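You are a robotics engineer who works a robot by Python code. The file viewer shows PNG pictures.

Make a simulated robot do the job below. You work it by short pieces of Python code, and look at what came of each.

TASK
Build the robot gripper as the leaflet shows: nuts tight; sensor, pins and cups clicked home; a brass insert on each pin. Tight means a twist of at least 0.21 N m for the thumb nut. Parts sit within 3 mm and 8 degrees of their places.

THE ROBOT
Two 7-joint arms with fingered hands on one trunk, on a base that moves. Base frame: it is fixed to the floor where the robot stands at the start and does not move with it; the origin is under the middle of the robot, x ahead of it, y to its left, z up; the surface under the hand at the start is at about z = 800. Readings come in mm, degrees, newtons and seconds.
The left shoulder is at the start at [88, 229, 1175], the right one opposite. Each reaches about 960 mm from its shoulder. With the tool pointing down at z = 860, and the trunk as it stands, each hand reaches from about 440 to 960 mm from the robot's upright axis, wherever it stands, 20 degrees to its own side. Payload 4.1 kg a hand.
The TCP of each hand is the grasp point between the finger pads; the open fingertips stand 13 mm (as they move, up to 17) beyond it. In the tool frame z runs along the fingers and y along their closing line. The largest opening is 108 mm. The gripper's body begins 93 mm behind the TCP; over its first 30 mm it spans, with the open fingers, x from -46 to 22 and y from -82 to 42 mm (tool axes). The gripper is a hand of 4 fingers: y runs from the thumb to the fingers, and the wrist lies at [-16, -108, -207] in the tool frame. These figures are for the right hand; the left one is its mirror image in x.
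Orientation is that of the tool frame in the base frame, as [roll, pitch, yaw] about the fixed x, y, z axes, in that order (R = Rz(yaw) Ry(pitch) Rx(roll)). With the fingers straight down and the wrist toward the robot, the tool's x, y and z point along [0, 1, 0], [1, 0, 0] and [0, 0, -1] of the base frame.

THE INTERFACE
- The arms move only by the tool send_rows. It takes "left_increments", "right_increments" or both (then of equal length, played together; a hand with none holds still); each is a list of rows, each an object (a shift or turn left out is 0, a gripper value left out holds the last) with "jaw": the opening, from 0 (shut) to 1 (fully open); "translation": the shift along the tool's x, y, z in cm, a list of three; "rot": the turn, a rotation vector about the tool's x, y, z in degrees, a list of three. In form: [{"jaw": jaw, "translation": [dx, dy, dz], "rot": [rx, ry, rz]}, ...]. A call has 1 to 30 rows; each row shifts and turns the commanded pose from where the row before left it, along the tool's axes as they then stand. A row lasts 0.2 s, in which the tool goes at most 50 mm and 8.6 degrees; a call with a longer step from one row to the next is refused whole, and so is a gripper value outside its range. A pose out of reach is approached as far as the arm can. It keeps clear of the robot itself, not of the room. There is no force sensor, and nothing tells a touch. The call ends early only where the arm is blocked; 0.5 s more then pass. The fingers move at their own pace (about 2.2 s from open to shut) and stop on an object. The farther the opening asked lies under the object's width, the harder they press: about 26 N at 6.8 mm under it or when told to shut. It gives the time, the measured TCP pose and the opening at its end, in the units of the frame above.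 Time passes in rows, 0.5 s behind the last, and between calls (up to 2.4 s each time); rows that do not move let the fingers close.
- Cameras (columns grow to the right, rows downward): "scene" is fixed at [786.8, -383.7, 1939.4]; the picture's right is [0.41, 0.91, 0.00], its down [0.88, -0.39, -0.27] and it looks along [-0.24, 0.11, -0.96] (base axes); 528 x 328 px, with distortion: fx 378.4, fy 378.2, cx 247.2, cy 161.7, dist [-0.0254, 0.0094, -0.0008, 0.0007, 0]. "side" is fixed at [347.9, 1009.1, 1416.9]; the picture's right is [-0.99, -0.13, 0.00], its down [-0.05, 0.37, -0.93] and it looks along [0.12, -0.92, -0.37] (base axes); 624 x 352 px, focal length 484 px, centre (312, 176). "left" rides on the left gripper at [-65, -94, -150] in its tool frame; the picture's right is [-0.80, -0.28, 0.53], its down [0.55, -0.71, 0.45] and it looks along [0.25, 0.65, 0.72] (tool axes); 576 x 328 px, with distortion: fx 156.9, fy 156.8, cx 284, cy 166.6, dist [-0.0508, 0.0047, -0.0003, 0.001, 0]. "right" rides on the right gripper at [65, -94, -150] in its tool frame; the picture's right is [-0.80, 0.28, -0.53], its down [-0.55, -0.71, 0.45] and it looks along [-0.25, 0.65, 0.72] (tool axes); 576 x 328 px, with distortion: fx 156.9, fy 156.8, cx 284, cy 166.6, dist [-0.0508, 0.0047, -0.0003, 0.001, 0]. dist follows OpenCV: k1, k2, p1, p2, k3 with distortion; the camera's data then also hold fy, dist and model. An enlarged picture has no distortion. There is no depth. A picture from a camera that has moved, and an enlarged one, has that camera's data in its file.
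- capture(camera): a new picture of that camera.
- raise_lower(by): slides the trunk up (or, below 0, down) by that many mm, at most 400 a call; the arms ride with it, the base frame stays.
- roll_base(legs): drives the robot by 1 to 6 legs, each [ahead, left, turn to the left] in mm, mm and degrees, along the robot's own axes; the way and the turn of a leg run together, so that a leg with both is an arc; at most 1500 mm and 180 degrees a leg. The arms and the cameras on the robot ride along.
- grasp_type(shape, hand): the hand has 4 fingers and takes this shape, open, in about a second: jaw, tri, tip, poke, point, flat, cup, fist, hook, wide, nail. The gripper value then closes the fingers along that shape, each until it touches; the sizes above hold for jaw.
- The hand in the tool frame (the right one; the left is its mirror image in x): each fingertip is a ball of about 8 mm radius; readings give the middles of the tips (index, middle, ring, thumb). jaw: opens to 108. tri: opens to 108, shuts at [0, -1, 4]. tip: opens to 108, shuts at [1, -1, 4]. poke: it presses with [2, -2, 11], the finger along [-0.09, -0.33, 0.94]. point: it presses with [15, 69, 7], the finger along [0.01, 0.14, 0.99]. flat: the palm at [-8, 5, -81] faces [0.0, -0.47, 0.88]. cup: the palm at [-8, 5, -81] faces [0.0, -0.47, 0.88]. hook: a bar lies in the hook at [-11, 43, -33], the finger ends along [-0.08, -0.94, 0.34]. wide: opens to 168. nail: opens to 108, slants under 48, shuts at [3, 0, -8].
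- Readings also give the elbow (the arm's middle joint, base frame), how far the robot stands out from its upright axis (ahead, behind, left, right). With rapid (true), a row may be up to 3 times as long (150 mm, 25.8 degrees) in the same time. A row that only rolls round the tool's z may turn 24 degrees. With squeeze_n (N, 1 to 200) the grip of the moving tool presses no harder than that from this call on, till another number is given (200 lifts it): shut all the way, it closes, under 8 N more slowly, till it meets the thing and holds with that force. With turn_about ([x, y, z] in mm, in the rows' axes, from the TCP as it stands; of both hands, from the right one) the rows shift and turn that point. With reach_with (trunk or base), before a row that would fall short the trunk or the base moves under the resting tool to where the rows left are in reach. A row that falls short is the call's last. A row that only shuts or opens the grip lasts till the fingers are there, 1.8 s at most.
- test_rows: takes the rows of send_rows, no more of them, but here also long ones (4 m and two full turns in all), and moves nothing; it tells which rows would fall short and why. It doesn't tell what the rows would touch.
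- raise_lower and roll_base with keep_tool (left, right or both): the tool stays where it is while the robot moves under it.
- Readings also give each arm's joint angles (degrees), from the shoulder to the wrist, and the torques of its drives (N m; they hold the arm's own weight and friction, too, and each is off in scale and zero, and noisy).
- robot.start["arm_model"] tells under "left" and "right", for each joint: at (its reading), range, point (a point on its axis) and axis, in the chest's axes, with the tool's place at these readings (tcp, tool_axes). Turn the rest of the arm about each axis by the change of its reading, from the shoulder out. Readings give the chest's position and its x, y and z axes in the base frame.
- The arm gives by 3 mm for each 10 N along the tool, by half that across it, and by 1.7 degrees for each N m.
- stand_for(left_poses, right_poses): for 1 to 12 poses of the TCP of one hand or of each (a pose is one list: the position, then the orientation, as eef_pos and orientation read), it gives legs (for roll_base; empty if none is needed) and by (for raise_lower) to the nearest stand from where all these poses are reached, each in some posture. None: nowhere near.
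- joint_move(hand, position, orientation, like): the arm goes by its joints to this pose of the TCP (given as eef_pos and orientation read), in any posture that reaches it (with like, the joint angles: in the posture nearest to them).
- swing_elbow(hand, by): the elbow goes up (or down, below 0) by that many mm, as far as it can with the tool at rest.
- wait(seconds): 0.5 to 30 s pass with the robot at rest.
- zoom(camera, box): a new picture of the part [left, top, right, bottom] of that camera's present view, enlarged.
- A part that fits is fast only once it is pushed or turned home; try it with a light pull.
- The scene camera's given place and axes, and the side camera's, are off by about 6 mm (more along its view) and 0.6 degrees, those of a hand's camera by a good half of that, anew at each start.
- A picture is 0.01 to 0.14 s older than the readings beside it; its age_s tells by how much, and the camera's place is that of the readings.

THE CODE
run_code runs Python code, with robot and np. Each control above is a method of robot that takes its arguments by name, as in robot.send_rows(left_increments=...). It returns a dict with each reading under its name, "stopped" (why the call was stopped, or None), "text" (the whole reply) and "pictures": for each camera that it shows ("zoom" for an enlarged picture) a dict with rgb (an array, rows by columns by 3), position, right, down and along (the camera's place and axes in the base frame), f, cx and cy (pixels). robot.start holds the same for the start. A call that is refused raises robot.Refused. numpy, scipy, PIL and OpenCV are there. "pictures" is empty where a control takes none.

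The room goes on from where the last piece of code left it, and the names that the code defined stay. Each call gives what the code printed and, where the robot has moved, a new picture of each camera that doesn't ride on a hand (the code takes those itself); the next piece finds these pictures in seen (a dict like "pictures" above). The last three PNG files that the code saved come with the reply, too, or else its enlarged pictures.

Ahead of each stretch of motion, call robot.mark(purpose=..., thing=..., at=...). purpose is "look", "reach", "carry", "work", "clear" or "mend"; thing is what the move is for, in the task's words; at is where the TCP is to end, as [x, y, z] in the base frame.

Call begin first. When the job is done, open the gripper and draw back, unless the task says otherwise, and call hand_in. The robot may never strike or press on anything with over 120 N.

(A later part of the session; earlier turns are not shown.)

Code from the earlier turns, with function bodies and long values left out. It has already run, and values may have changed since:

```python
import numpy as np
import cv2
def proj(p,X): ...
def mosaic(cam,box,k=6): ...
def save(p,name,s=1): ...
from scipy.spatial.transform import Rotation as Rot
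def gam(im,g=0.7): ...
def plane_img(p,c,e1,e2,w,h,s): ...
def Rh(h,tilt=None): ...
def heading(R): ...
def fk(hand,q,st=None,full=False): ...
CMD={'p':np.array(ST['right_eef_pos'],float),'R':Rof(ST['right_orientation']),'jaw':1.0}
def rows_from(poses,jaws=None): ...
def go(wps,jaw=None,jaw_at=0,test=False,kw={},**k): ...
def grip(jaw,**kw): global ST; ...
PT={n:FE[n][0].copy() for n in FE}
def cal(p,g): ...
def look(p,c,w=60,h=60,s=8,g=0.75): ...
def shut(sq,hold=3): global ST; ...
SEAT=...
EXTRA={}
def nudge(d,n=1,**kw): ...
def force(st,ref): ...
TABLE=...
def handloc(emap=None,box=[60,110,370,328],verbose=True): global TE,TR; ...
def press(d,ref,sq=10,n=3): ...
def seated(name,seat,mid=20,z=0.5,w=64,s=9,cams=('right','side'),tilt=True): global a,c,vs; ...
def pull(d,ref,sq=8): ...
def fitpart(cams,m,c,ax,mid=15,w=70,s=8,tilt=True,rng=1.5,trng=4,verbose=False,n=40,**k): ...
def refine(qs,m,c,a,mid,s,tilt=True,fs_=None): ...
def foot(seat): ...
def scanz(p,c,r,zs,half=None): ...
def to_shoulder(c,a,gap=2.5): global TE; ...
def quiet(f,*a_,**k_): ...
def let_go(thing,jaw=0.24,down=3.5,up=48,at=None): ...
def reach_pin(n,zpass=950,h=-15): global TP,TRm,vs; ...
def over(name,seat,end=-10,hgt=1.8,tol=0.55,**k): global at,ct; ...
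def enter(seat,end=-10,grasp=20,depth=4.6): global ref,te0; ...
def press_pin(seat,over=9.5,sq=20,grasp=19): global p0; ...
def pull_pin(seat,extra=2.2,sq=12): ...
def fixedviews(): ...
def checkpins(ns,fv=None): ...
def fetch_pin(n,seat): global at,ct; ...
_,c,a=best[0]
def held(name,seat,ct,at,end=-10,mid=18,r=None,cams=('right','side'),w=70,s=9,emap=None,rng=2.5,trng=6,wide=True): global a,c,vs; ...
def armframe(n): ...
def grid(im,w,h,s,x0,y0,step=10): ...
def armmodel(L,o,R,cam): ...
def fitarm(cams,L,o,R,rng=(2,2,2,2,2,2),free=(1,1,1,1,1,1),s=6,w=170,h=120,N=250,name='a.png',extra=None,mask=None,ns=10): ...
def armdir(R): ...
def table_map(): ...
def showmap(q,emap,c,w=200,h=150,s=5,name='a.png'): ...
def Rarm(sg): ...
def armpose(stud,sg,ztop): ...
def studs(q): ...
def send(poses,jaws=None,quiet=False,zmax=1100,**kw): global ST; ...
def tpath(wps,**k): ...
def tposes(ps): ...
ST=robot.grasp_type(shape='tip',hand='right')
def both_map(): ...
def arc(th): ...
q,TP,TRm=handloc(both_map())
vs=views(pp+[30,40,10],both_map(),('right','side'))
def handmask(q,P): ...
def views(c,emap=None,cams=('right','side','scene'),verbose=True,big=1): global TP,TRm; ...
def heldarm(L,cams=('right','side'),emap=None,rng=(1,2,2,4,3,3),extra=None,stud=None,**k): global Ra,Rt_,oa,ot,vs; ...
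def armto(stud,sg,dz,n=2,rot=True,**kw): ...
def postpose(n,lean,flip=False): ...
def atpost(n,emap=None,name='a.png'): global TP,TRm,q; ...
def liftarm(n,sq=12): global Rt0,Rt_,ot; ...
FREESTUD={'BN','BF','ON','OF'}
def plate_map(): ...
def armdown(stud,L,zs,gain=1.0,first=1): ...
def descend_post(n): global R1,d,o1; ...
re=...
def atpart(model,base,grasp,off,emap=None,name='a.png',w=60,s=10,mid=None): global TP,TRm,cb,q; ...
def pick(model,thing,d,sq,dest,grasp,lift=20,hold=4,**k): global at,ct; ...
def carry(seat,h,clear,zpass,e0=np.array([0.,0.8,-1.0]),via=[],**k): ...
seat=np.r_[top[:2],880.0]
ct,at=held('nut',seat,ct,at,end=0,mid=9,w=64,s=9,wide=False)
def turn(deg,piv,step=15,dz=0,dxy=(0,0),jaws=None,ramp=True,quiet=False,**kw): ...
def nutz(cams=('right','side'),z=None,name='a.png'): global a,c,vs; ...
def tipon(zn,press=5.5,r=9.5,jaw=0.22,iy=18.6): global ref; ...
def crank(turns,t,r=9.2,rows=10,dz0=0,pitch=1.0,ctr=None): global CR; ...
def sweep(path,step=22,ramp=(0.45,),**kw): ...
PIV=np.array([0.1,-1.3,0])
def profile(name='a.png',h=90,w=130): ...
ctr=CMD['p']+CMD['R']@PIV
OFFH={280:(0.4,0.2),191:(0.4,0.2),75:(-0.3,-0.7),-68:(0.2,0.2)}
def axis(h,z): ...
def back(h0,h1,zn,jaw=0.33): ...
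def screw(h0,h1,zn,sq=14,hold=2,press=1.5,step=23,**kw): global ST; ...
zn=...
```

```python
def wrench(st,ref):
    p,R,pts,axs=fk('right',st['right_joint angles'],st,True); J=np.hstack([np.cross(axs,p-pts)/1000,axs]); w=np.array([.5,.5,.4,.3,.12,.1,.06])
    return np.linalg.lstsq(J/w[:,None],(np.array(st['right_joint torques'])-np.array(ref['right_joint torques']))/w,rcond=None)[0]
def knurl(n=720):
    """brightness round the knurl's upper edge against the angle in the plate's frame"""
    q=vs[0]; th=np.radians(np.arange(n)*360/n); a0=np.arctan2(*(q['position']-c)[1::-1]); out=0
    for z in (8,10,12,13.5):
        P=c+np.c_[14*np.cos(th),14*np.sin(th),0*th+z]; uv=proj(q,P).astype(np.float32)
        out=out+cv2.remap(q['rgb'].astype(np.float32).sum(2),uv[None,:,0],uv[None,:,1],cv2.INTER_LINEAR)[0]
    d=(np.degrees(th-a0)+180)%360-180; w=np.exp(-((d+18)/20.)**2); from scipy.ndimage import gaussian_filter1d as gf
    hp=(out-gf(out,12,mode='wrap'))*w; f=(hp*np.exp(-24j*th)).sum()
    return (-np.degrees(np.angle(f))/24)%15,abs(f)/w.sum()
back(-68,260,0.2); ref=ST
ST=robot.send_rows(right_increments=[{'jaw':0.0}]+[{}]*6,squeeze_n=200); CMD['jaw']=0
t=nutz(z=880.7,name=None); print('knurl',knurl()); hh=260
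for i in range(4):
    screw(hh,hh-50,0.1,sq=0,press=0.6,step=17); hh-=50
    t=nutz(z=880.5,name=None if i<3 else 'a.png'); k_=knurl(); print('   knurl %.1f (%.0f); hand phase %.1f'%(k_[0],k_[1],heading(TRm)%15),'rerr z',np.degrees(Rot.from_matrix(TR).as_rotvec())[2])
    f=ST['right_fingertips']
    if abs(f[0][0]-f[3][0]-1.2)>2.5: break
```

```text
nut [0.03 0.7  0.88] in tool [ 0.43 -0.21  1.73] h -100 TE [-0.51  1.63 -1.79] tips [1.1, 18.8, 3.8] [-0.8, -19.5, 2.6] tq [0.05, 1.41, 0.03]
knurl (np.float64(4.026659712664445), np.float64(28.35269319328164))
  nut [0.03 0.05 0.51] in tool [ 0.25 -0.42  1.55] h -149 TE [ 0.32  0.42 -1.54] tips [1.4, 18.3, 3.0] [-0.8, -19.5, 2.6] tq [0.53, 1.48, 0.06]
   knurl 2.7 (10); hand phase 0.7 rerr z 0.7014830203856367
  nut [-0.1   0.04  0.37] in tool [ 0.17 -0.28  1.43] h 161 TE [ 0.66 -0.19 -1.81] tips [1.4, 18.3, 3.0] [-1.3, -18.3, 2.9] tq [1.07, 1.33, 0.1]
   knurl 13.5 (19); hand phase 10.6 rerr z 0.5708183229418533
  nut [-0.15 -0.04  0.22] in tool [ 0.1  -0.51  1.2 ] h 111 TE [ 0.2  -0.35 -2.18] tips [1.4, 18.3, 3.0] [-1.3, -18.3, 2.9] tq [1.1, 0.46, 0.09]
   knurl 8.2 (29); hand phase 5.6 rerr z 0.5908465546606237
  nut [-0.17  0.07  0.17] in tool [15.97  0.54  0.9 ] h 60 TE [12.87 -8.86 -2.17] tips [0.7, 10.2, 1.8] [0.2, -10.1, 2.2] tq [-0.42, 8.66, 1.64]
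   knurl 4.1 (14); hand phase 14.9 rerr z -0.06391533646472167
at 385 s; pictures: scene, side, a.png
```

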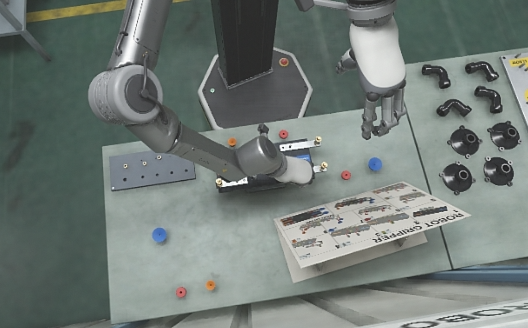

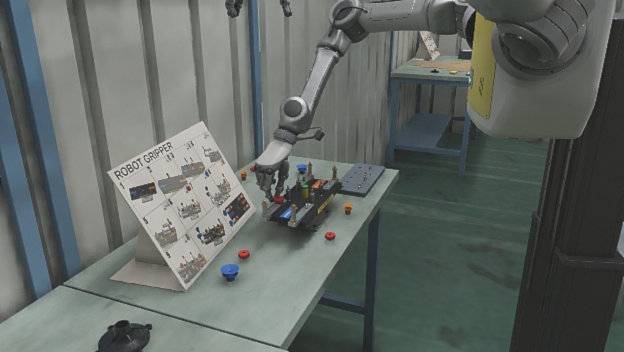

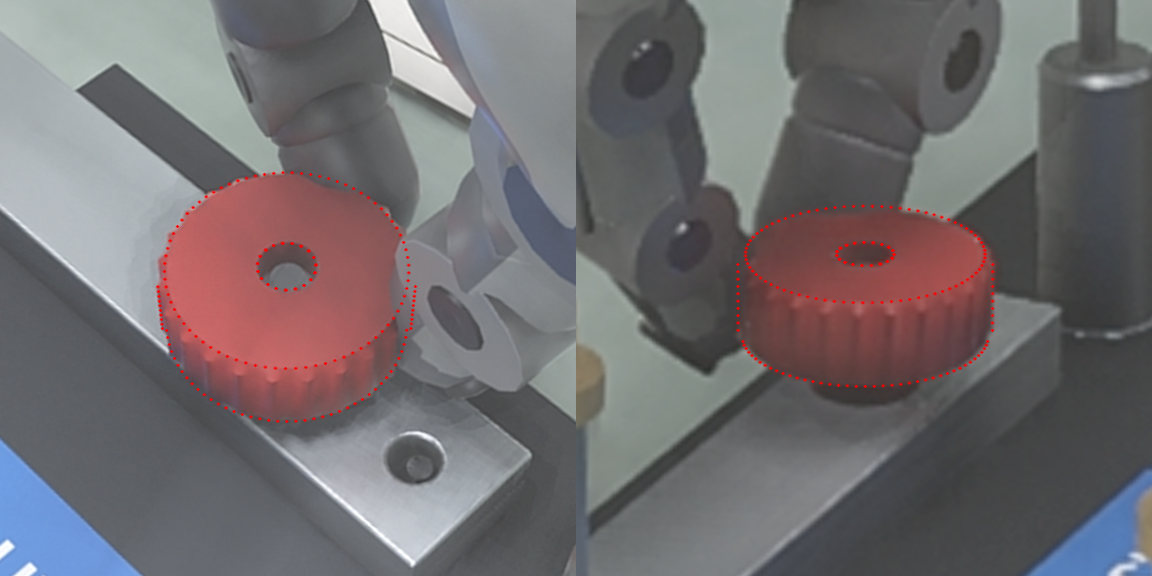

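```python
bad=ST
send([(CMD['p'],CMD['R'])]*5,[0.34,None,None,None,None]); print(wrench(bad,ST))
t=nutz(z=880.5); print(knurl(),ST['right_joint torques'])
```

```text
t 387.4 pos [ 580.6 -143.3  893.7] h 60.2 err [ 0.11  1.46 -0.9 ] rerr [ 0.07 -0.27  0.2 ] w 40.6 stopped None
[-15.99  19.52   2.71  -3.35   4.89   1.3 ]
  nut [-0.17  0.05  0.09] in tool [-0.84 -1.07  2.48] h 60 TE [-0.87  0.93 -1.03] tips [0.8, 28.2, 4.2] [-2.1, -30.0, 2.9] tq [0.32, -0.32, -0.03]
(np.float64(0.6660219954352145), np.float64(18.638398036116914)) [18.94, 7.9, 5.78, 0.66, 0.32, -0.32, -0.03]
at 387 s; pictures: scene, side, a.png
```

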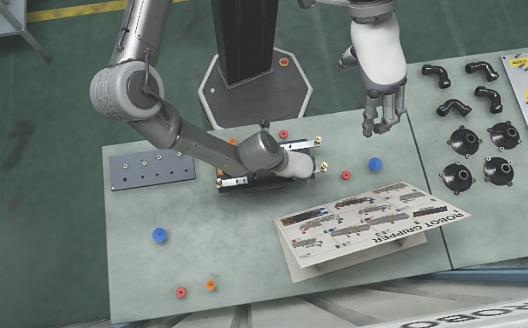

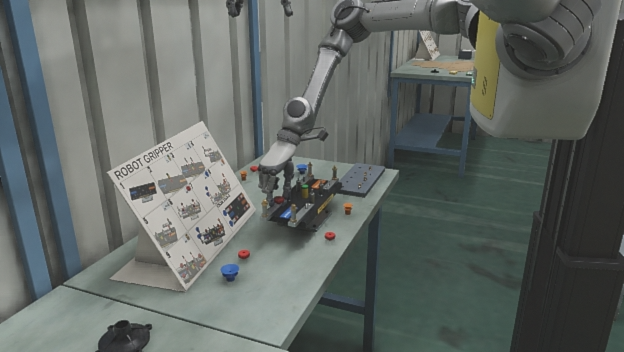

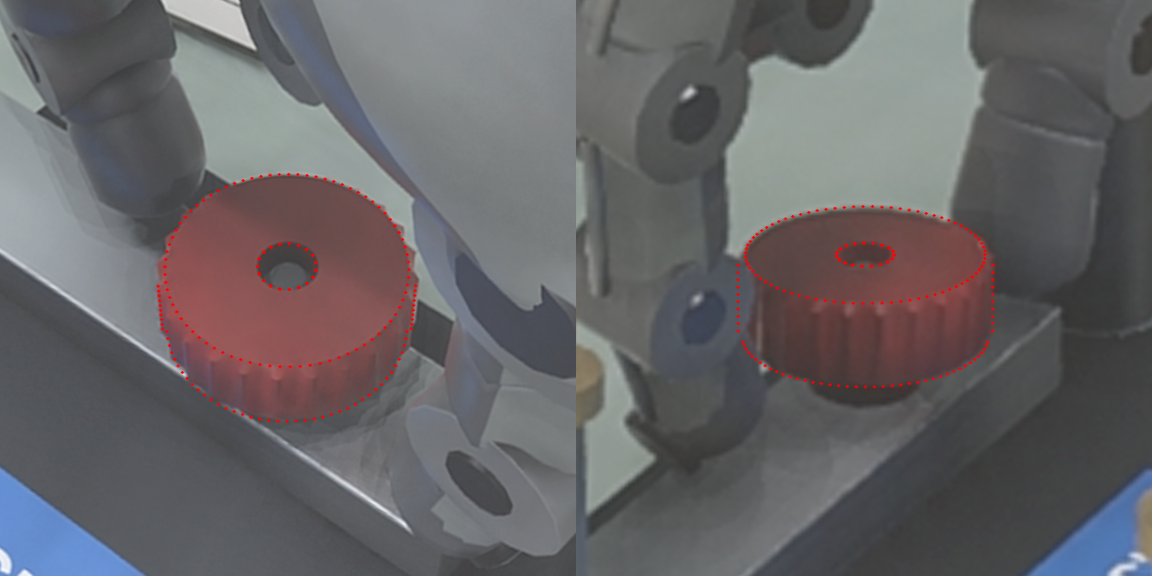

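```python
p0=CMD['p'].copy(); R0=CMD['R']
robot.mark(purpose="reach",thing="thumb nut",at=[float(v) for v in np.r_[seat[:2],895]])
go([(p0+[0,0,52],None)],v=24,v0=8,vend=8,acc=10)
ST=robot.grasp_type(shape='tri',hand='right'); CMD['jaw']=1
grip(0.35)
PIV=np.array([-0.4,-1.5,0])
go([(np.r_[seat[:2]+[0.5,-0.8],895.8]-R0@PIV,None)],v=20,v0=8,vend=4,acc=7)
t=nutz(z=880.5); ref=ST; print(knurl(),ST['right_fingertips'])
```

```text
t 388.6 pos [ 580.1 -143.7  943.7] h 60.1 err [-0.39  1.06 -2.9 ] rerr [ 0.12 -0.19  0.1 ] w 37.3 stopped None
grip t 391.4 pos [ 580.1 -143.6  943.3] h 60.2 err [-0.39  1.16 -3.3 ] rerr [ 0.07 -0.27  0.2 ] w 36.2 stopped None
  tips [[9.0, 25.1, 4.1], [-9.5, 24.7, 4.3], [-27.7, -7.8, -60.0], [-2.3, -25.6, 3.1]]
 t 392.9 pos [ 580.7 -142.8  893.9] h 60.2 err [-0.2   1.73 -1.9 ] rerr [ 0.04 -0.14  0.2 ] w 38.4 stopped None
  nut [-0.14  0.03  0.05] in tool [-1.45 -1.45  3.34] h 60 TE [-1.6   1.32 -1.42] tips [8.2, 26.5, 3.5] [-2.4, -27.4, 2.8] tq [0.23, -0.3, -0.02]
(np.float64(0.10220916227929942), np.float64(16.9851379616494)) [[8.2, 26.5, 3.5], [-10.1, 26.6, 3.8], [-27.7, -7.8, -60.0], [-2.4, -27.4, 2.8]]
at 393 s; pictures: scene, side, a.png
```

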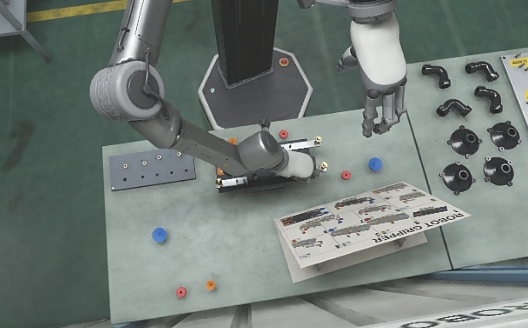

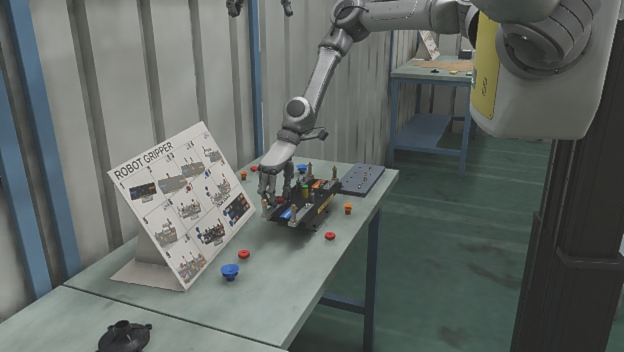

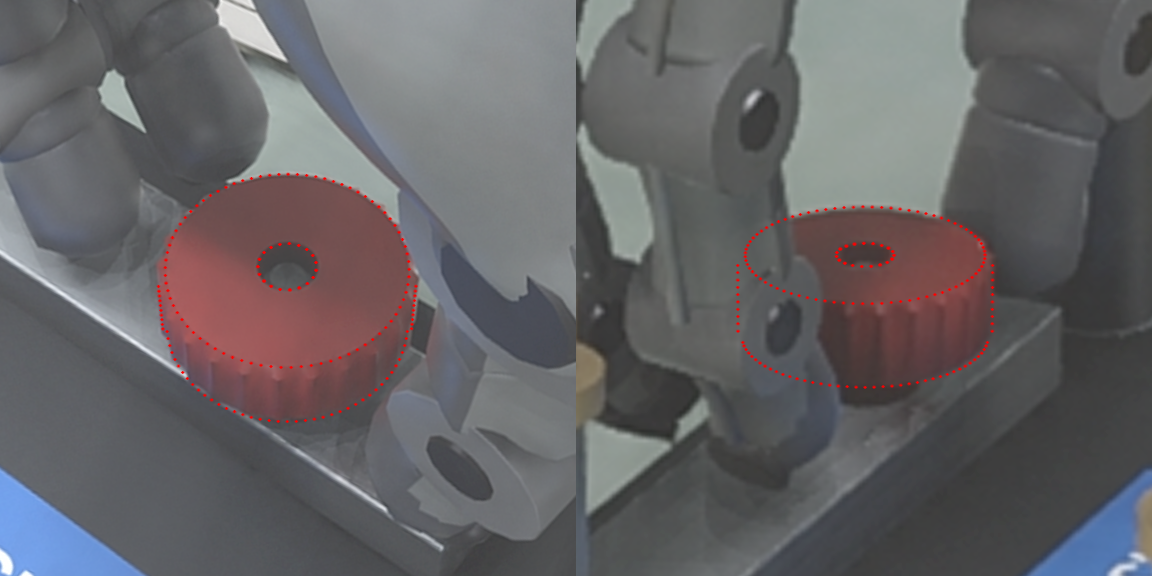

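```python
def knurl2(q,ctr,dc=0,sg=22,n=720):
    from scipy.ndimage import gaussian_filter1d as gf
    th=np.radians(np.arange(n)*360/n); a0=np.arctan2(*(q['position']-ctr)[1::-1]); out=0; red=0
    for z in (9,10.5,12,13.5):
        uv=proj(q,ctr+np.c_[14*np.cos(th),14*np.sin(th),0*th+z]).astype(np.float32); v=cv2.remap(q['rgb'].astype(np.float32),uv[None,:,0],uv[None,:,1],cv2.INTER_LINEAR)[0]
        out=out+v.sum(1); red=red+(v[:,0]>1.35*v[:,1])
    d=(np.degrees(th-a0)+180)%360-180; w=np.exp(-((d-dc)/sg)**2)*(gf((red>=4)*1.,5,mode='wrap')>0.97)
    f=((out-gf(out,12,mode='wrap'))*w*np.exp(-24j*th)).sum()
    return round(float((-np.degrees(np.angle(f))/24)%15),1),round(float(abs(f)/(w.sum()+1e-6))),round(float(w.sum()))
def tlog(name=None):
    global vs
    vs=views(seat+[0,0,12],None,('right','side'),verbose=False); f=np.array(ST['right_fingertips']); t=TRm.T@(seat+[0,0,11]-TP); ctr=seat+[0,0,0.1]
    print('h %.1f'%heading(TRm),'lag %.2f'%np.degrees(Rot.from_matrix(TR).as_rotvec())[2],'nut in tool',t.round(1),'knurl',knurl2(vs[0],ctr,-15),knurl2(vs[1],ctr,10,30),'tips',f[0,:2],f[1,:2],f[3,:2],'J567',ST['right_joint torques'][4:])
    if name: save(np.hstack([look(v,seat+[0,0,12],64,64,9)['rgb'] for v in vs]),name)
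    return t
tlog()
robot.mark(purpose="work",thing="thumb nut",at=[float(v) for v in np.r_[seat[:2],895]])
nudge(TRm@[-0.9,0,0],quiet=True)
ST=robot.send_rows(right_increments=[{'jaw':0.0}]+[{}]*6,squeeze_n=200); CMD['jaw']=0; t=tlog()
for i in range(4):
    turn(-6,np.array([-0.4,-1.6,0]),step=3,ramp=False,quiet=True); t=tlog('a.png')
    if abs(t[0])>4: break
```

```text
h 60.2 lag 0.19 nut in tool [-1.6 -1.4  3.4] knurl (15.0, 17, 76) (9.3, 17, 54) tips [ 8.2 26.5] [-10.1  26.6] [ -2.4 -27.4] J567 [0.23, -0.3, -0.02]
h 60.1 lag 0.11 nut in tool [ 0.6 -0.7  2.8] knurl (0.4, 21, 64) (10.4, 20, 31) tips [ 9.7 15.8] [-9.  15.1] [ -0.9 -18.7] J567 [0.33, 0.1, 0.12]
h 54.2 lag 0.19 nut in tool [ 0.8 -0.8  2.9] knurl (11.9, 14, 65) (5.8, 23, 46) tips [ 9.7 15.8] [-8.3 14.5] [ -0.9 -18.7] J567 [0.28, -0.55, 0.08]
h 48.2 lag 0.22 nut in tool [ 0.8 -0.9  2.9] knurl (5.2, 11, 74) (14.6, 21, 61) tips [ 9.7 15.8] [-8.3 14.5] [ -0.9 -18.7] J567 [0.17, -0.79, 0.11]
h 42.2 lag 0.23 nut in tool [ 0.6 -0.8  2.8] knurl (14.2, 15, 74) (8.0, 20, 73) tips [ 9.7 15.8] [-10.2  14.6] [ -0.9 -18.7] J567 [0.18, -1.23, 0.13]
h 36.1 lag 0.14 nut in tool [ 0.5 -1.1  2.8] knurl (7.8, 15, 72) (2.1, 19, 84) tips [10.  16.2] [-10.2  14.6] [ -0.9 -18.7] J567 [-0.02, -1.62, 0.05]
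at 400 s; pictures: scene, side, a.png
```

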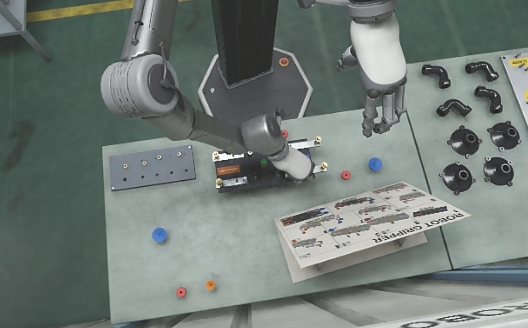

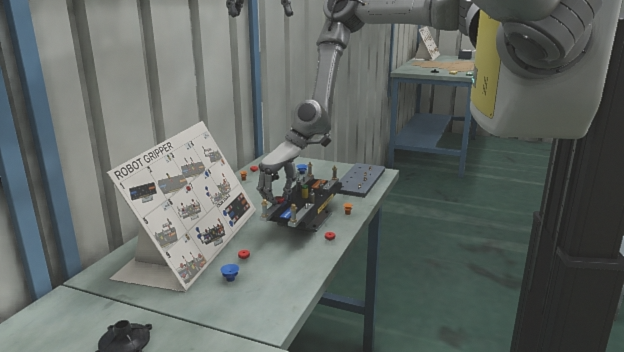

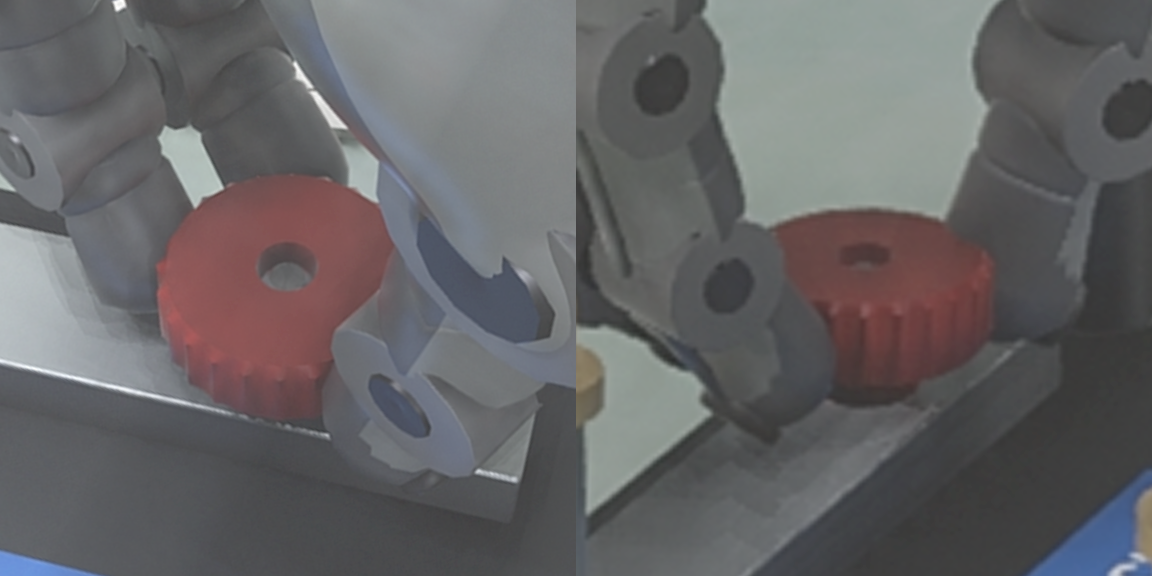

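```python
print(ST['t'],ST['right_eef_pos'],CMD['p'],heading(CMD['R']))
for i in range(5):
    turn(-12,np.array([-0.2,-1.4,0]),step=6,ramp=False,quiet=True); t=tlog('a.png')
    if abs(t[0])>4: break
```

```text
399.8 [581.6, -145.9, 893.6] [ 582.29 -145.3   895.8 ] 36.0
h 24.3 lag 0.27 nut in tool [ 0.5 -0.9  2.7] knurl (11.2, 14, 72) (5.3, 18, 97) tips [ 9.1 16.3] [-10.2  14.1] [ -0.9 -18.7] J567 [-0.62, -1.59, 0.1]
h 12.5 lag 0.53 nut in tool [ 0.3 -1.3  2.8] knurl (0.3, 14, 72) (9.1, 14, 103) tips [ 9. 14.] [-11.1  14.5] [ -0.9 -18.7] J567 [-1.14, -1.99, 0.24]
h 0.4 lag 0.42 nut in tool [ 0.2 -1.5  2.5] knurl (5.2, 18, 73) (13.2, 11, 103) tips [ 9. 14.] [-11.1  14.5] [ -0.9 -18.7] J567 [-1.44, -1.58, 0.25]
h -11.4 lag 0.63 nut in tool [ 0.  -1.4  2.4] knurl (10.0, 24, 73) (3.3, 10, 97) tips [ 9. 14.] [-11.1  14.5] [ -0.9 -18.7] J567 [-1.35, -1.12, 0.24]
h -23.2 lag 0.82 nut in tool [ 0.1 -1.4  2.6] knurl (14.8, 22, 73) (9.7, 9, 84) tips [ 9.  16.1] [-10.1  14.2] [ -0.9 -18.7] J567 [-1.32, -1.67, 0.45]
at 404 s; pictures: scene, side, a.png
```

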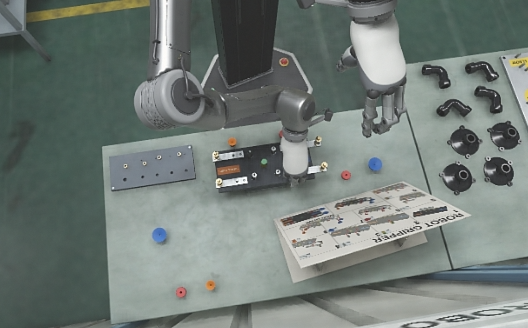

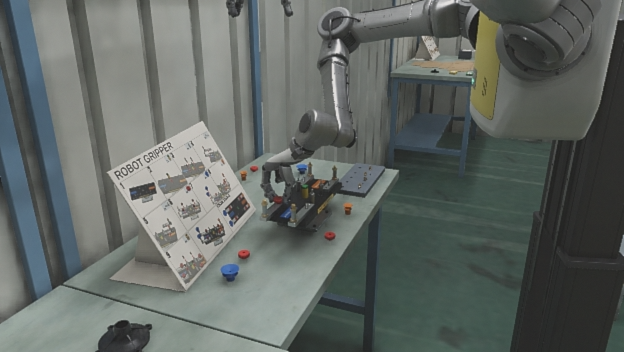

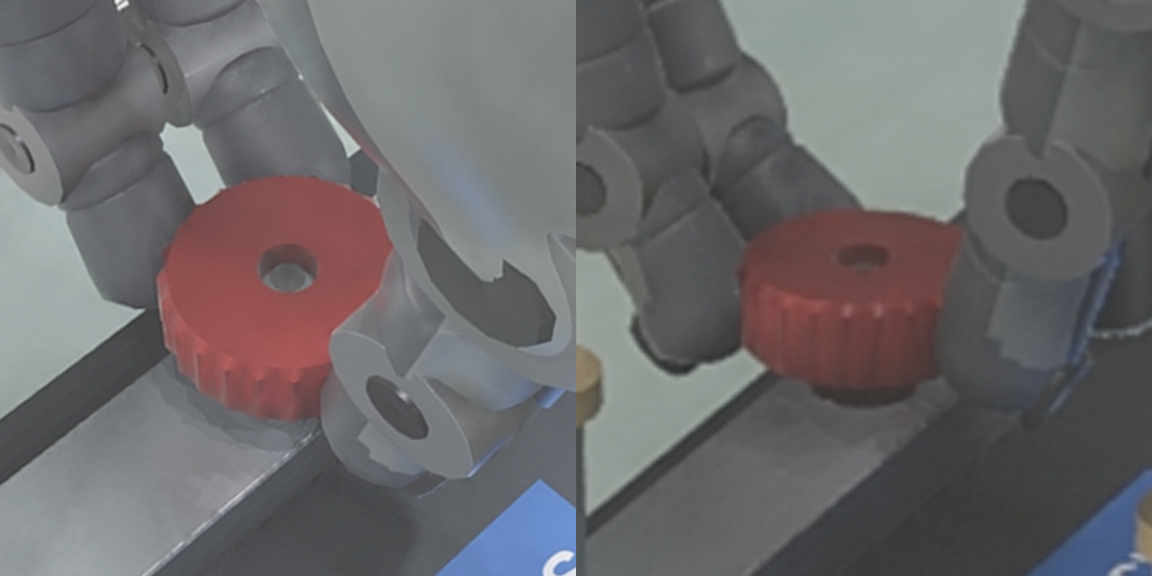

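```python
turn(-12,np.array([-0.2,-1.4,0]),step=6,ramp=False,quiet=True); t=tlog('a.png'); loaded=ST; lagL=np.degrees(Rot.from_matrix(TR).as_rotvec())[2]
robot.mark(purpose="clear",thing="thumb nut",at=[float(v) for v in CMD['p']])
send([(CMD['p'],CMD['R'])]*4,[0.34,None,None,None],quiet=True); t=tlog('b.png')
w_=wrench(loaded,ST); print('wrench',w_,'lag change',lagL-np.degrees(Rot.from_matrix(TR).as_rotvec())[2])
print(loaded['right_joint torques'],ST['right_joint torques']); t=nutz(z=880.5,name=None)
```

```text
h -35.2 lag 0.77 nut in tool [ 1.5 -1.6  2.8] knurl (9.1, 21, 76) (4.5, 7, 74) tips [ 9.  16.1] [-10.1  14.2] [ -0.9 -18.7] J567 [-2.04, -1.22, 0.51]
h -35.8 lag 0.19 nut in tool [-0.4 -3.   3.4] knurl (9.3, 23, 78) (4.3, 9, 81) tips [ 9.  26.2] [-8.8 25.6] [ -2.7 -27.2] J567 [-1.16, -0.81, 0.06]
wrench [ 2.29  2.17  2.54 -0.27 -0.32 -0.39] lag change 0.5807529900527818
[22.04, 6.17, 7.13, 0.43, -2.04, -1.22, 0.51] [19.02, 6.17, 5.44, 1.38, -1.16, -0.81, 0.06]
  nut [0.03 0.19 0.12] in tool [-0.21 -3.11  3.24] h -36 TE [ 0.15  0.27 -1.42] tips [9.0, 26.2, 3.8] [-2.7, -27.2, 3.2] tq [-1.16, -0.81, 0.06]
at 407 s; pictures: scene, side, a.png, b.png
```

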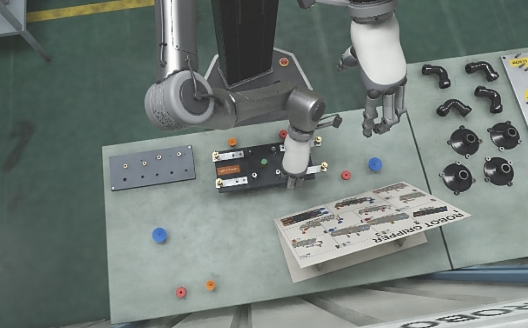

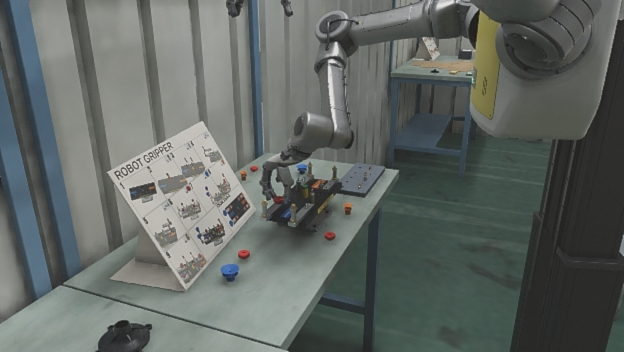

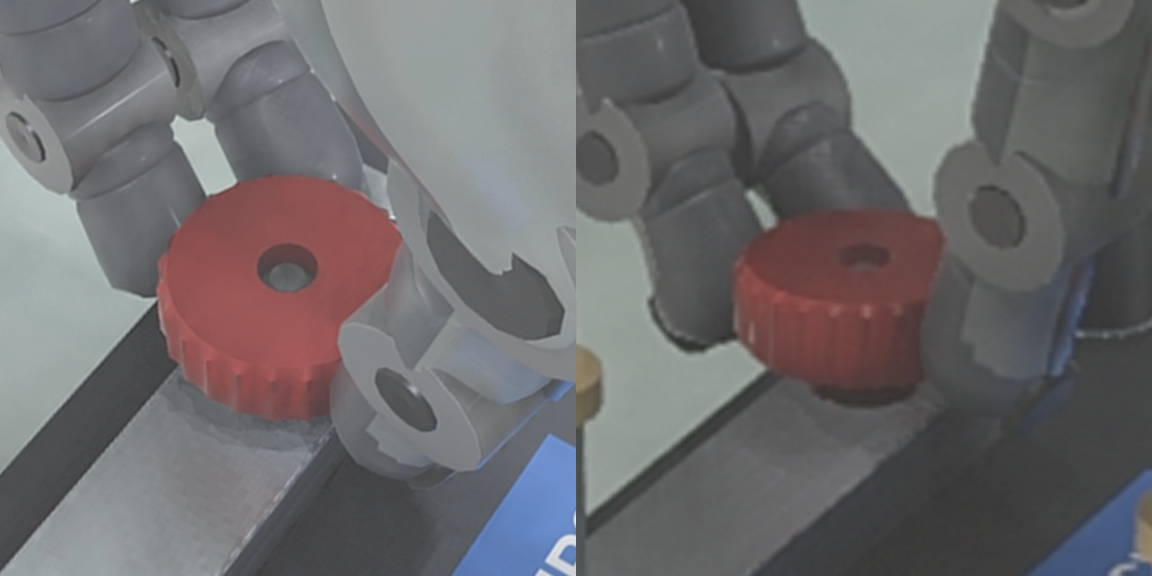

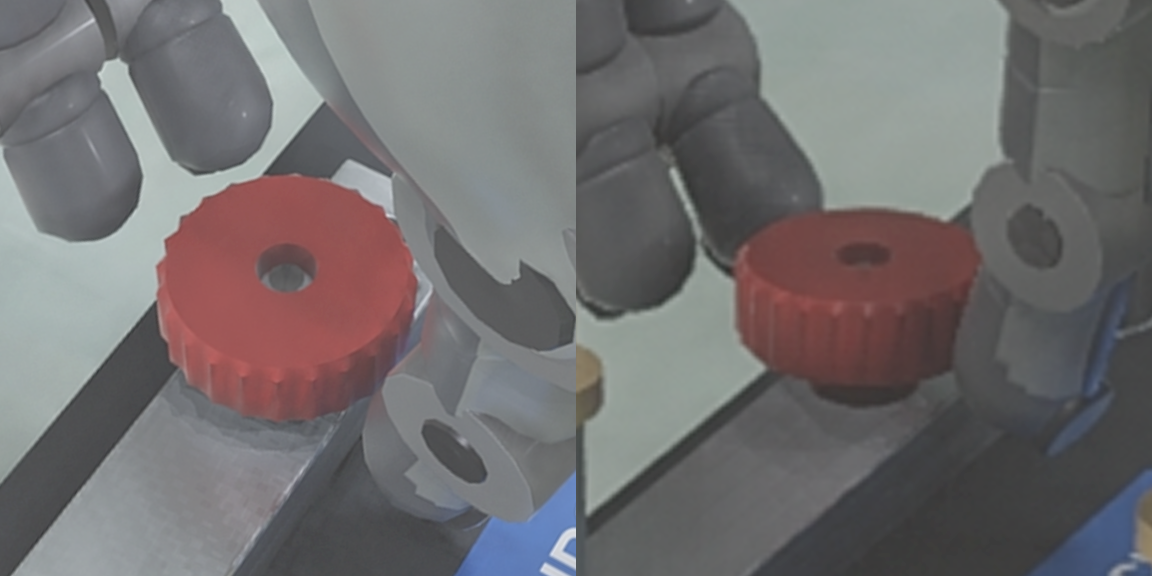

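```python
NUTS={'BF':0.1}; FREESTUD.discard('BF'); EXTRA['nBF']=(np.r_[SEAT['sBF'][:2],896.1],3.2)
HC=[-36.0]   # the commanded heading, unwrapped
def planh(wps,h0,v=42.,w=8.,blend=25.,vend=6.,acc=11.,v0=8.):
    Q=[np.r_[CMD['p'],h0*v/w]]
    for p_,h_ in wps: Q.append(np.r_[p_,Q[-1][3] if h_ is None else h_*v/w])
    L=lambda d:max(np.linalg.norm(d[:3]),abs(d[3])); pts=[Q[0]]
    for i in range(1,len(Q)-1):
        a_,b_=Q[i-1]-Q[i],Q[i+1]-Q[i]; bl=blend[i-1] if hasattr(blend,'__len__') else blend
        ra=min(bl,L(a_)*.5)/max(L(a_),1e-9); rb=min(bl,L(b_)*.5)/max(L(b_),1e-9)
        for t_ in np.linspace(0,1,12): pts.append(Q[i]+a_*ra*(1-t_)**2+b_*rb*t_*t_)
    pts=np.array(pts+[Q[-1]]); s_=np.r_[0,np.cumsum([L(d_) for d_ in np.diff(pts,axis=0)])]; n=1
    while True:
        st=np.array([min(v,v0+acc*i,vend+acc*(n-1-i)) for i in range(n)])
        if st.sum()>=s_[-1]: break
        n+=1
    out=[]
    for x in np.cumsum(st)/st.sum()*s_[-1]:
        q_=np.array([np.interp(x,s_,pts[:,j]) for j in range(4)]); out.append((q_[:3],Rh(q_[3]*w/v)))
    return out
p0=CMD['p']
for s_ in ('sBN','sON','sOF'):
    c_=np.r_[SEAT[s_][:2],897]; pre=[(p0+[0,0,60],CMD['R']),(c_+[0,0,60],Rh(75)),(c_,Rh(180))]; hs=list(range(195,376,15))
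    r=robot.test_rows(right_increments=rows_from(pre+[(c_,Rh(h)) for h in hs]))['text'].split('\n')[0]
    m=re.search(r'row (\d+)',r); print(s_,hs[int(m.group(1))-4] if m else 'all ok',r[r.find('('):][:100] if m else '')
NOFF=np.array([-0.3,-1.2,3.6]); tg=np.r_[PT['n1'][:2],811.0]-Rh(238)@NOFF
ps=planh([(p0+[0,0,56],None),(np.r_[tg[:2],955],238),(tg+[0,0,34],238)],-36,w=19,blend=[14,20]); print(len(ps)); tposes(ps)
```

```text
sBN all ok 
sON all ok 
sOF all ok 
22
every row is in reach
right fingertips at the last pose, as now bent (base frame): [[432.0, -137.0, 841.0], [417.0, -127.0, 841.0], [419.0, -90.0, 905.0], [451.0, -86.0, 842.0]]
at 407 s; pictures: scene, side
```

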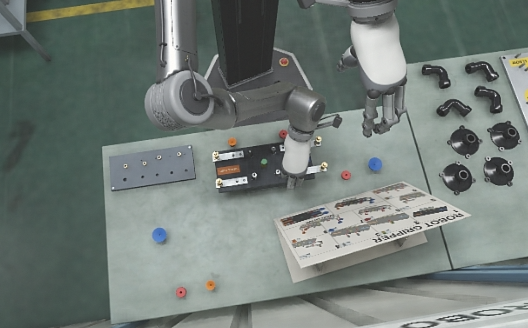

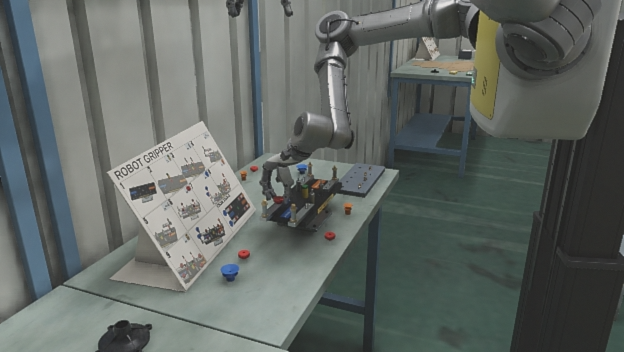

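```python
robot.mark(purpose="reach",thing="thumb nut",at=[float(v) for v in tg])
send(ps,[0.36]+[None]*(len(ps)-1),rapid=True); print(ST['right_joint angles'],ST['right_elbow'],ST['right_fingertips'])
d=atpart('nut',np.r_[PT['n1'][:2],800.05],11,NOFF,w=90,s=8)
save(mosaic('side',[280,150,370,250])['rgb'],'b.png')
```

```text
t 412.2 pos [ 437.8 -110.   846.1] h -121.8 err [-0.49 -0.07 -2.5 ] rerr [-0.14 -0.03  0.2 ] w 37.2 stopped None
[87.0, 15.9, -128.8, 81.4, -69.6, 69.8, 13.0] [473.2, -212.2, 1319.4] [[8.8, 27.7, 4.9], [-8.4, 27.3, 3.3], [-26.4, -6.7, -60.1], [-1.7, -27.7, 3.5]]
  loc [-0.19 -0.58  1.09 -0.1   0.06 -0.13] n 295 / 390 med 0.41
  true [ 438.01 -111.8   845.65] true-cmd [-0.27 -1.88 -2.95] [-0.15 -0.07  0.11]
  part shift [-0.06  0.14] to go [  0.21   2.02 -31.  ] in tool [-0.96 -1.88 31.  ]
at 412 s; pictures: scene, side, a.png, b.png
```

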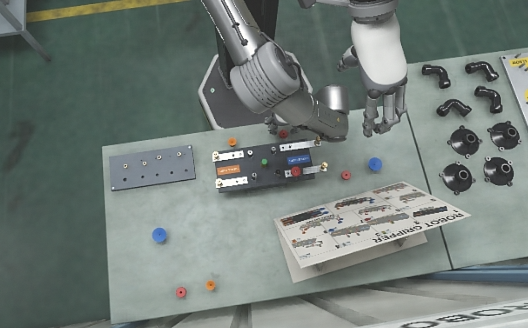

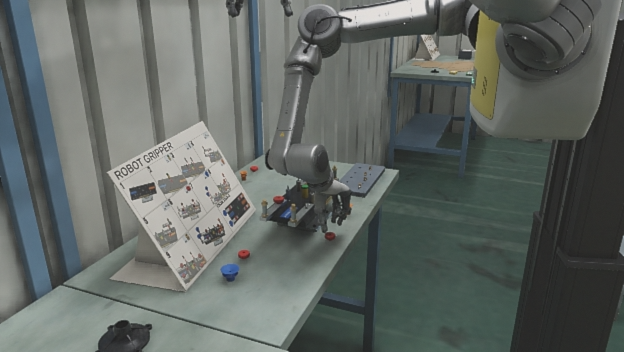

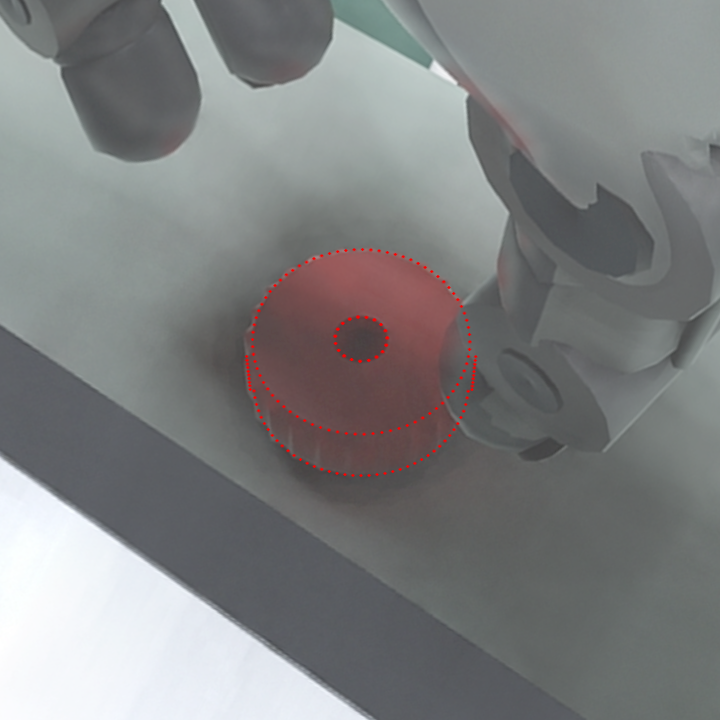

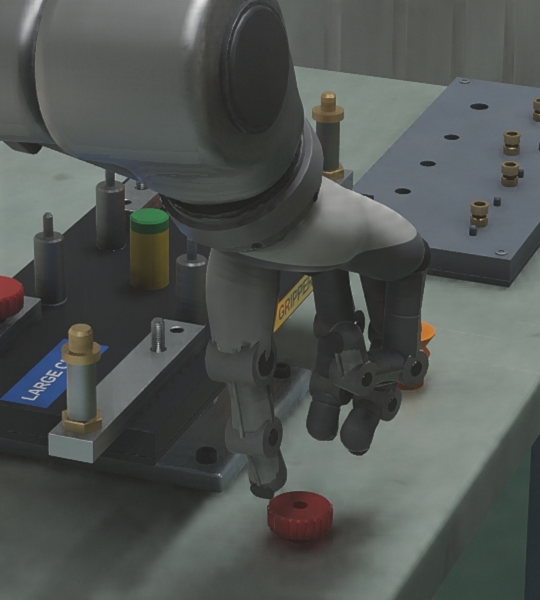

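```python
go([(CMD['p']+d-[0,0,0.4],None)],v=14,v0=5,vend=4,acc=5)
d=atpart('nut',np.r_[PT['n1'][:2],800.05],11,NOFF,name=None)
assert abs(d[2])<1.5
TABLE.pop('n1'); stud='sBN'; top=np.r_[SEAT[stud][:2],893.5]; seat=np.r_[top[:2],880.]
pick('nut','thumb nut',d*(np.hypot(d[0],d[1])>1.2),10,np.r_[top[:2],899],11,cams=('right','side'),wide=False)
```

```text
t 413.5 pos [ 438.7 -107.1  814.4] h -121.8 err [ 0.2  0.8 -2.8] rerr [-0.14 -0.03  0.2 ] w 37.2 stopped None
  loc [ 1.87 -0.66  0.66 -0.04  0.04 -0.22] n 150 / 195 med 0.53
  true [ 438.06 -108.2   815.5 ] true-cmd [-0.44 -0.3  -1.69] [-0.22 -0.15 -0.01]
  part shift [0.02 0.09] to go [ 0.24 -1.62 -0.85] in tool [1.06 1.25 0.86]
shut t 416.5 pos [ 439.1 -109.1  814.5] h -121.8 err [ 0.36  0.42 -2.7 ] rerr [-0.05 -0.08  0.2 ] w 21.6 stopped None
  tips [[9.9, 17.8, 3.4], [-8.8, 17.4, 4.2], [-26.2, -5.8, -67.4], [-0.2, -19.0, 3.0]]
 t 417.8 pos [ 438.8 -109.4  834.4] h -121.8 err [ 0.06  0.12 -2.8 ] rerr [-0.05 -0.08  0.2 ] w 20.6 stopped None
[[9.9, 17.8, 3.4], [-8.8, 17.4, 4.2], [-26.4, -5.5, -71.2], [-0.2, -19.0, 3.0]]
  loc [ 0.89 -0.34  1.5   0.13 -0.12  0.1 ] n 218 / 287 med 0.56
  true [ 438.17 -111.32  834.71] true-cmd [-0.57 -1.79 -2.49] [-0.01  0.03  0.04]
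  end off [ -0.09  -1.32 -14.38] tilt [ 1.64 -2.27] in tool [ 0.15 -0.8  14.69] [ 0.04  0.02 -1.  ] scores [983]
at 418 s; pictures: scene, side, a.png
```

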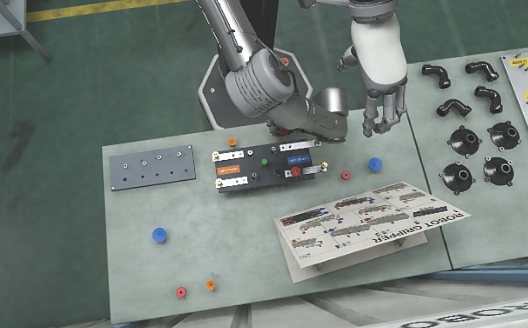

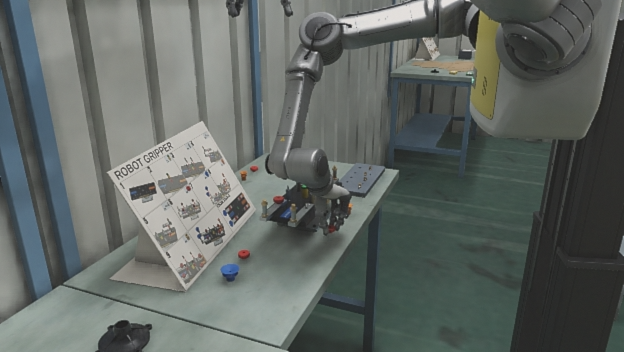

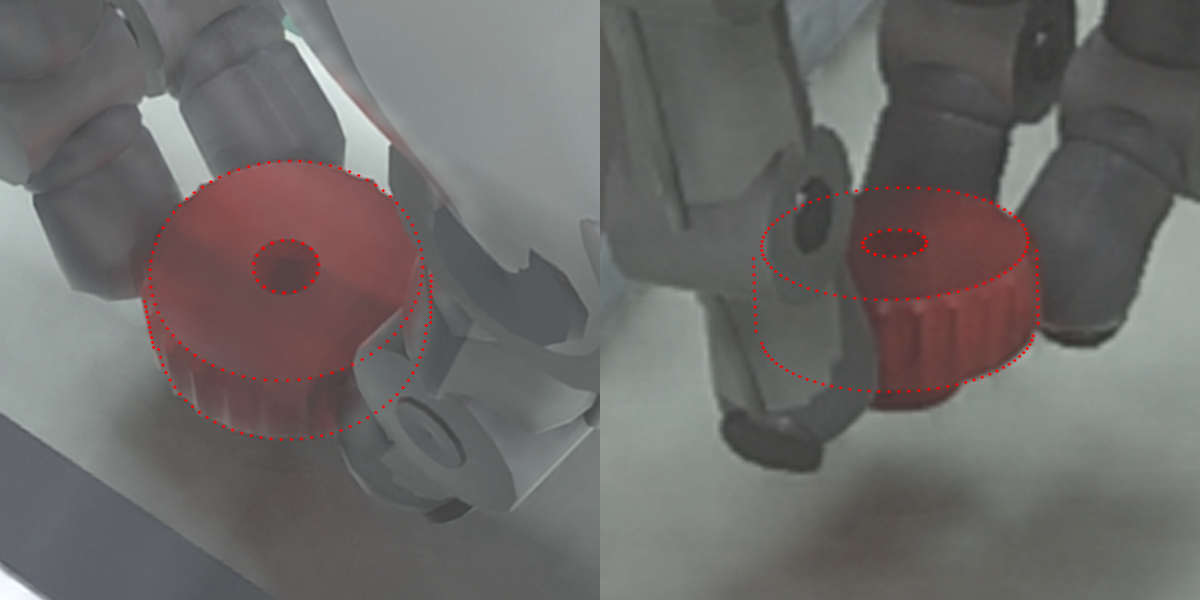

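```python
R=CMD['R']; hov=top+[0,0,3.5]-R@ct-np.array([-0.5,-1.0,-2.2]); p0=CMD['p'].copy()
go([(np.r_[p0[:2],936],None),(np.r_[hov[:2],934],None),(hov,None)],v=30,v0=9,vend=4,acc=8,blend=[22,16])
ct,at=held('nut',top,ct,at,end=0,mid=9,r=2.2,w=64,s=9,wide=False)
c_=CMD['p']
for hs in (list(range(250,560,15)),list(range(220,-120,-15))):
    r=robot.test_rows(right_increments=rows_from([(c_-[0,0,15],Rh(h)) for h in hs]))['text'].split('\n')[0]
    m=re.search(r'row (\d+)',r); print(hs[int(m.group(1))-1] if m else 'all ok',r[r.find('('):][:100] if m else '')
```

```text
t 420.1 pos [ 502.6 -123.2  912.6] h -121.8 err [-0.08  0.88 -1.29] rerr [-0.14 -0.03  0.2 ] w 21.4 stopped None
  loc [ 0.76 -0.01 -0.74 -0.   -0.14  0.14] n 574 / 787 med 0.61
  true [ 503.09 -123.77  911.35] true-cmd [ 0.41  0.3  -2.54] [0.04 0.08 0.11]
  end off [0.58 1.1  3.09] tilt [ 0.94 -2.13] in tool [-0.   -0.46 14.76] [ 0.03  0.02 -1.  ] scores [1084]
505 (row 18: joint 3, 5 at its end (1 is at the shoulder); short by 1.0 mm and 7.0 degrees; another post
-80 (row 21: joint 6, 7 at its end (1 is at the shoulder); short by 2.0 mm and 4.0 degrees; another post
at 420 s; pictures: scene, side, a.png
```

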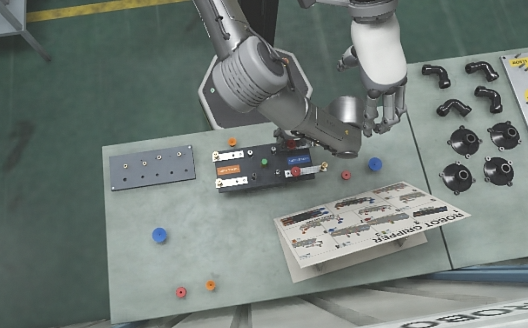

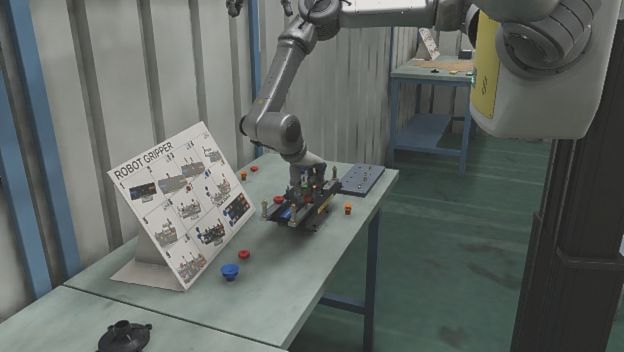

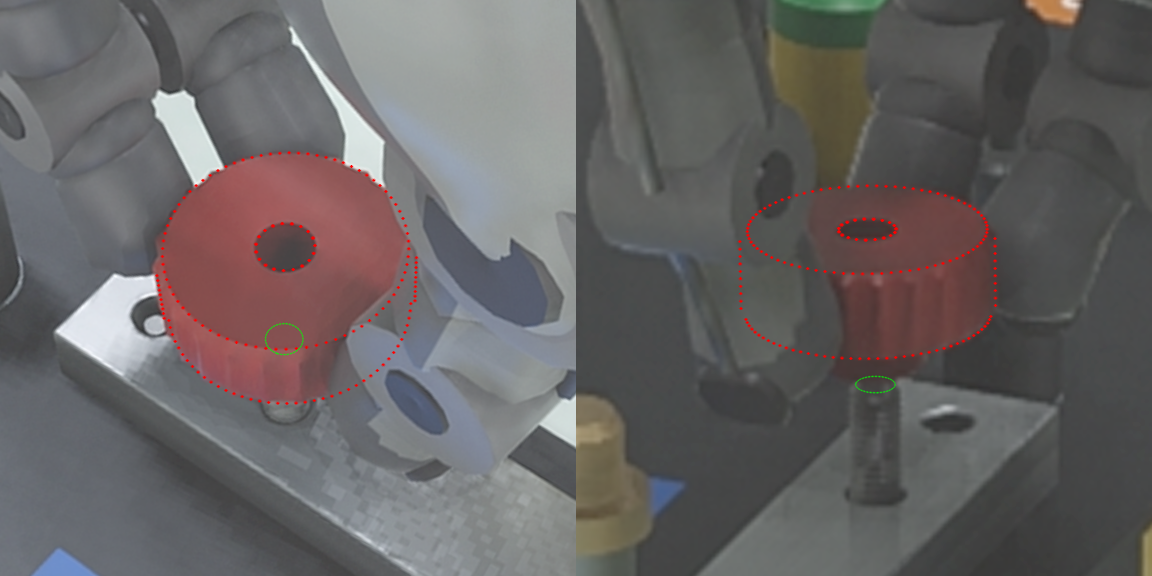

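```python
def nut_on(gain=0.85):
    global ref,ct,at
    robot.mark(purpose="work",thing="thumb nut",at=[float(v) for v in np.r_[top[:2],895]])
    e=c-top; ref=ST; p0=CMD['p']-np.r_[e[:2]*gain,0]; g=e[2]
    send([(p0-[0,0,z],CMD['R']) for z in (g*0.3,g*0.65,g+1.2,g+3.5)],quiet=True)
    ct,at=held('nut',top,ct,at,end=0,mid=9,w=64,s=9,wide=False); e=c-top; print('  F',force(ST,ref))
    if e[2]<-1.8:
        p0=CMD['p']-np.r_[e[:2]*0.6,0]; g=c[2]-884+0.8
        send([(p0-[0,0,g*f],CMD['R']) for f in (.3,.7,1)],quiet=True)
        ct,at=held('nut',seat,ct,at,end=0,mid=9,w=64,s=9,wide=False); print('  F',force(ST,ref))
nut_on()
```

```text
loc [ 0.2  -0.46  0.8   0.1  -0.1   0.11] n 536 / 756 med 0.62
  true [ 502.09 -125.21  904.86] true-cmd [-0.1  -0.19 -2.44] [0.06 0.09 0.08]
  end off [-0.49 -0.01 -3.46] tilt [ 1.55 -3.48] in tool [-0.22 -0.7  14.82] [ 0.05  0.04 -1.  ] scores [1098]
  F [-0.69 -0.98  3.35]
  loc [ 0.69 -0.08  1.09  0.02 -0.22  0.1 ] n 512 / 726 med 0.61
  true [ 501.91 -125.56  898.54] true-cmd [-0.57 -0.55 -1.92] [0.05 0.09 0.09]
  end off [0.03 0.07 4.08] tilt [-0.14 -0.18] in tool [ 0.14 -1.43 14.46] [-0.  0. -1.] scores [1022]
  F [-0.87 -2.13  1.19]
at 423 s; pictures: scene, side, a.png
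```

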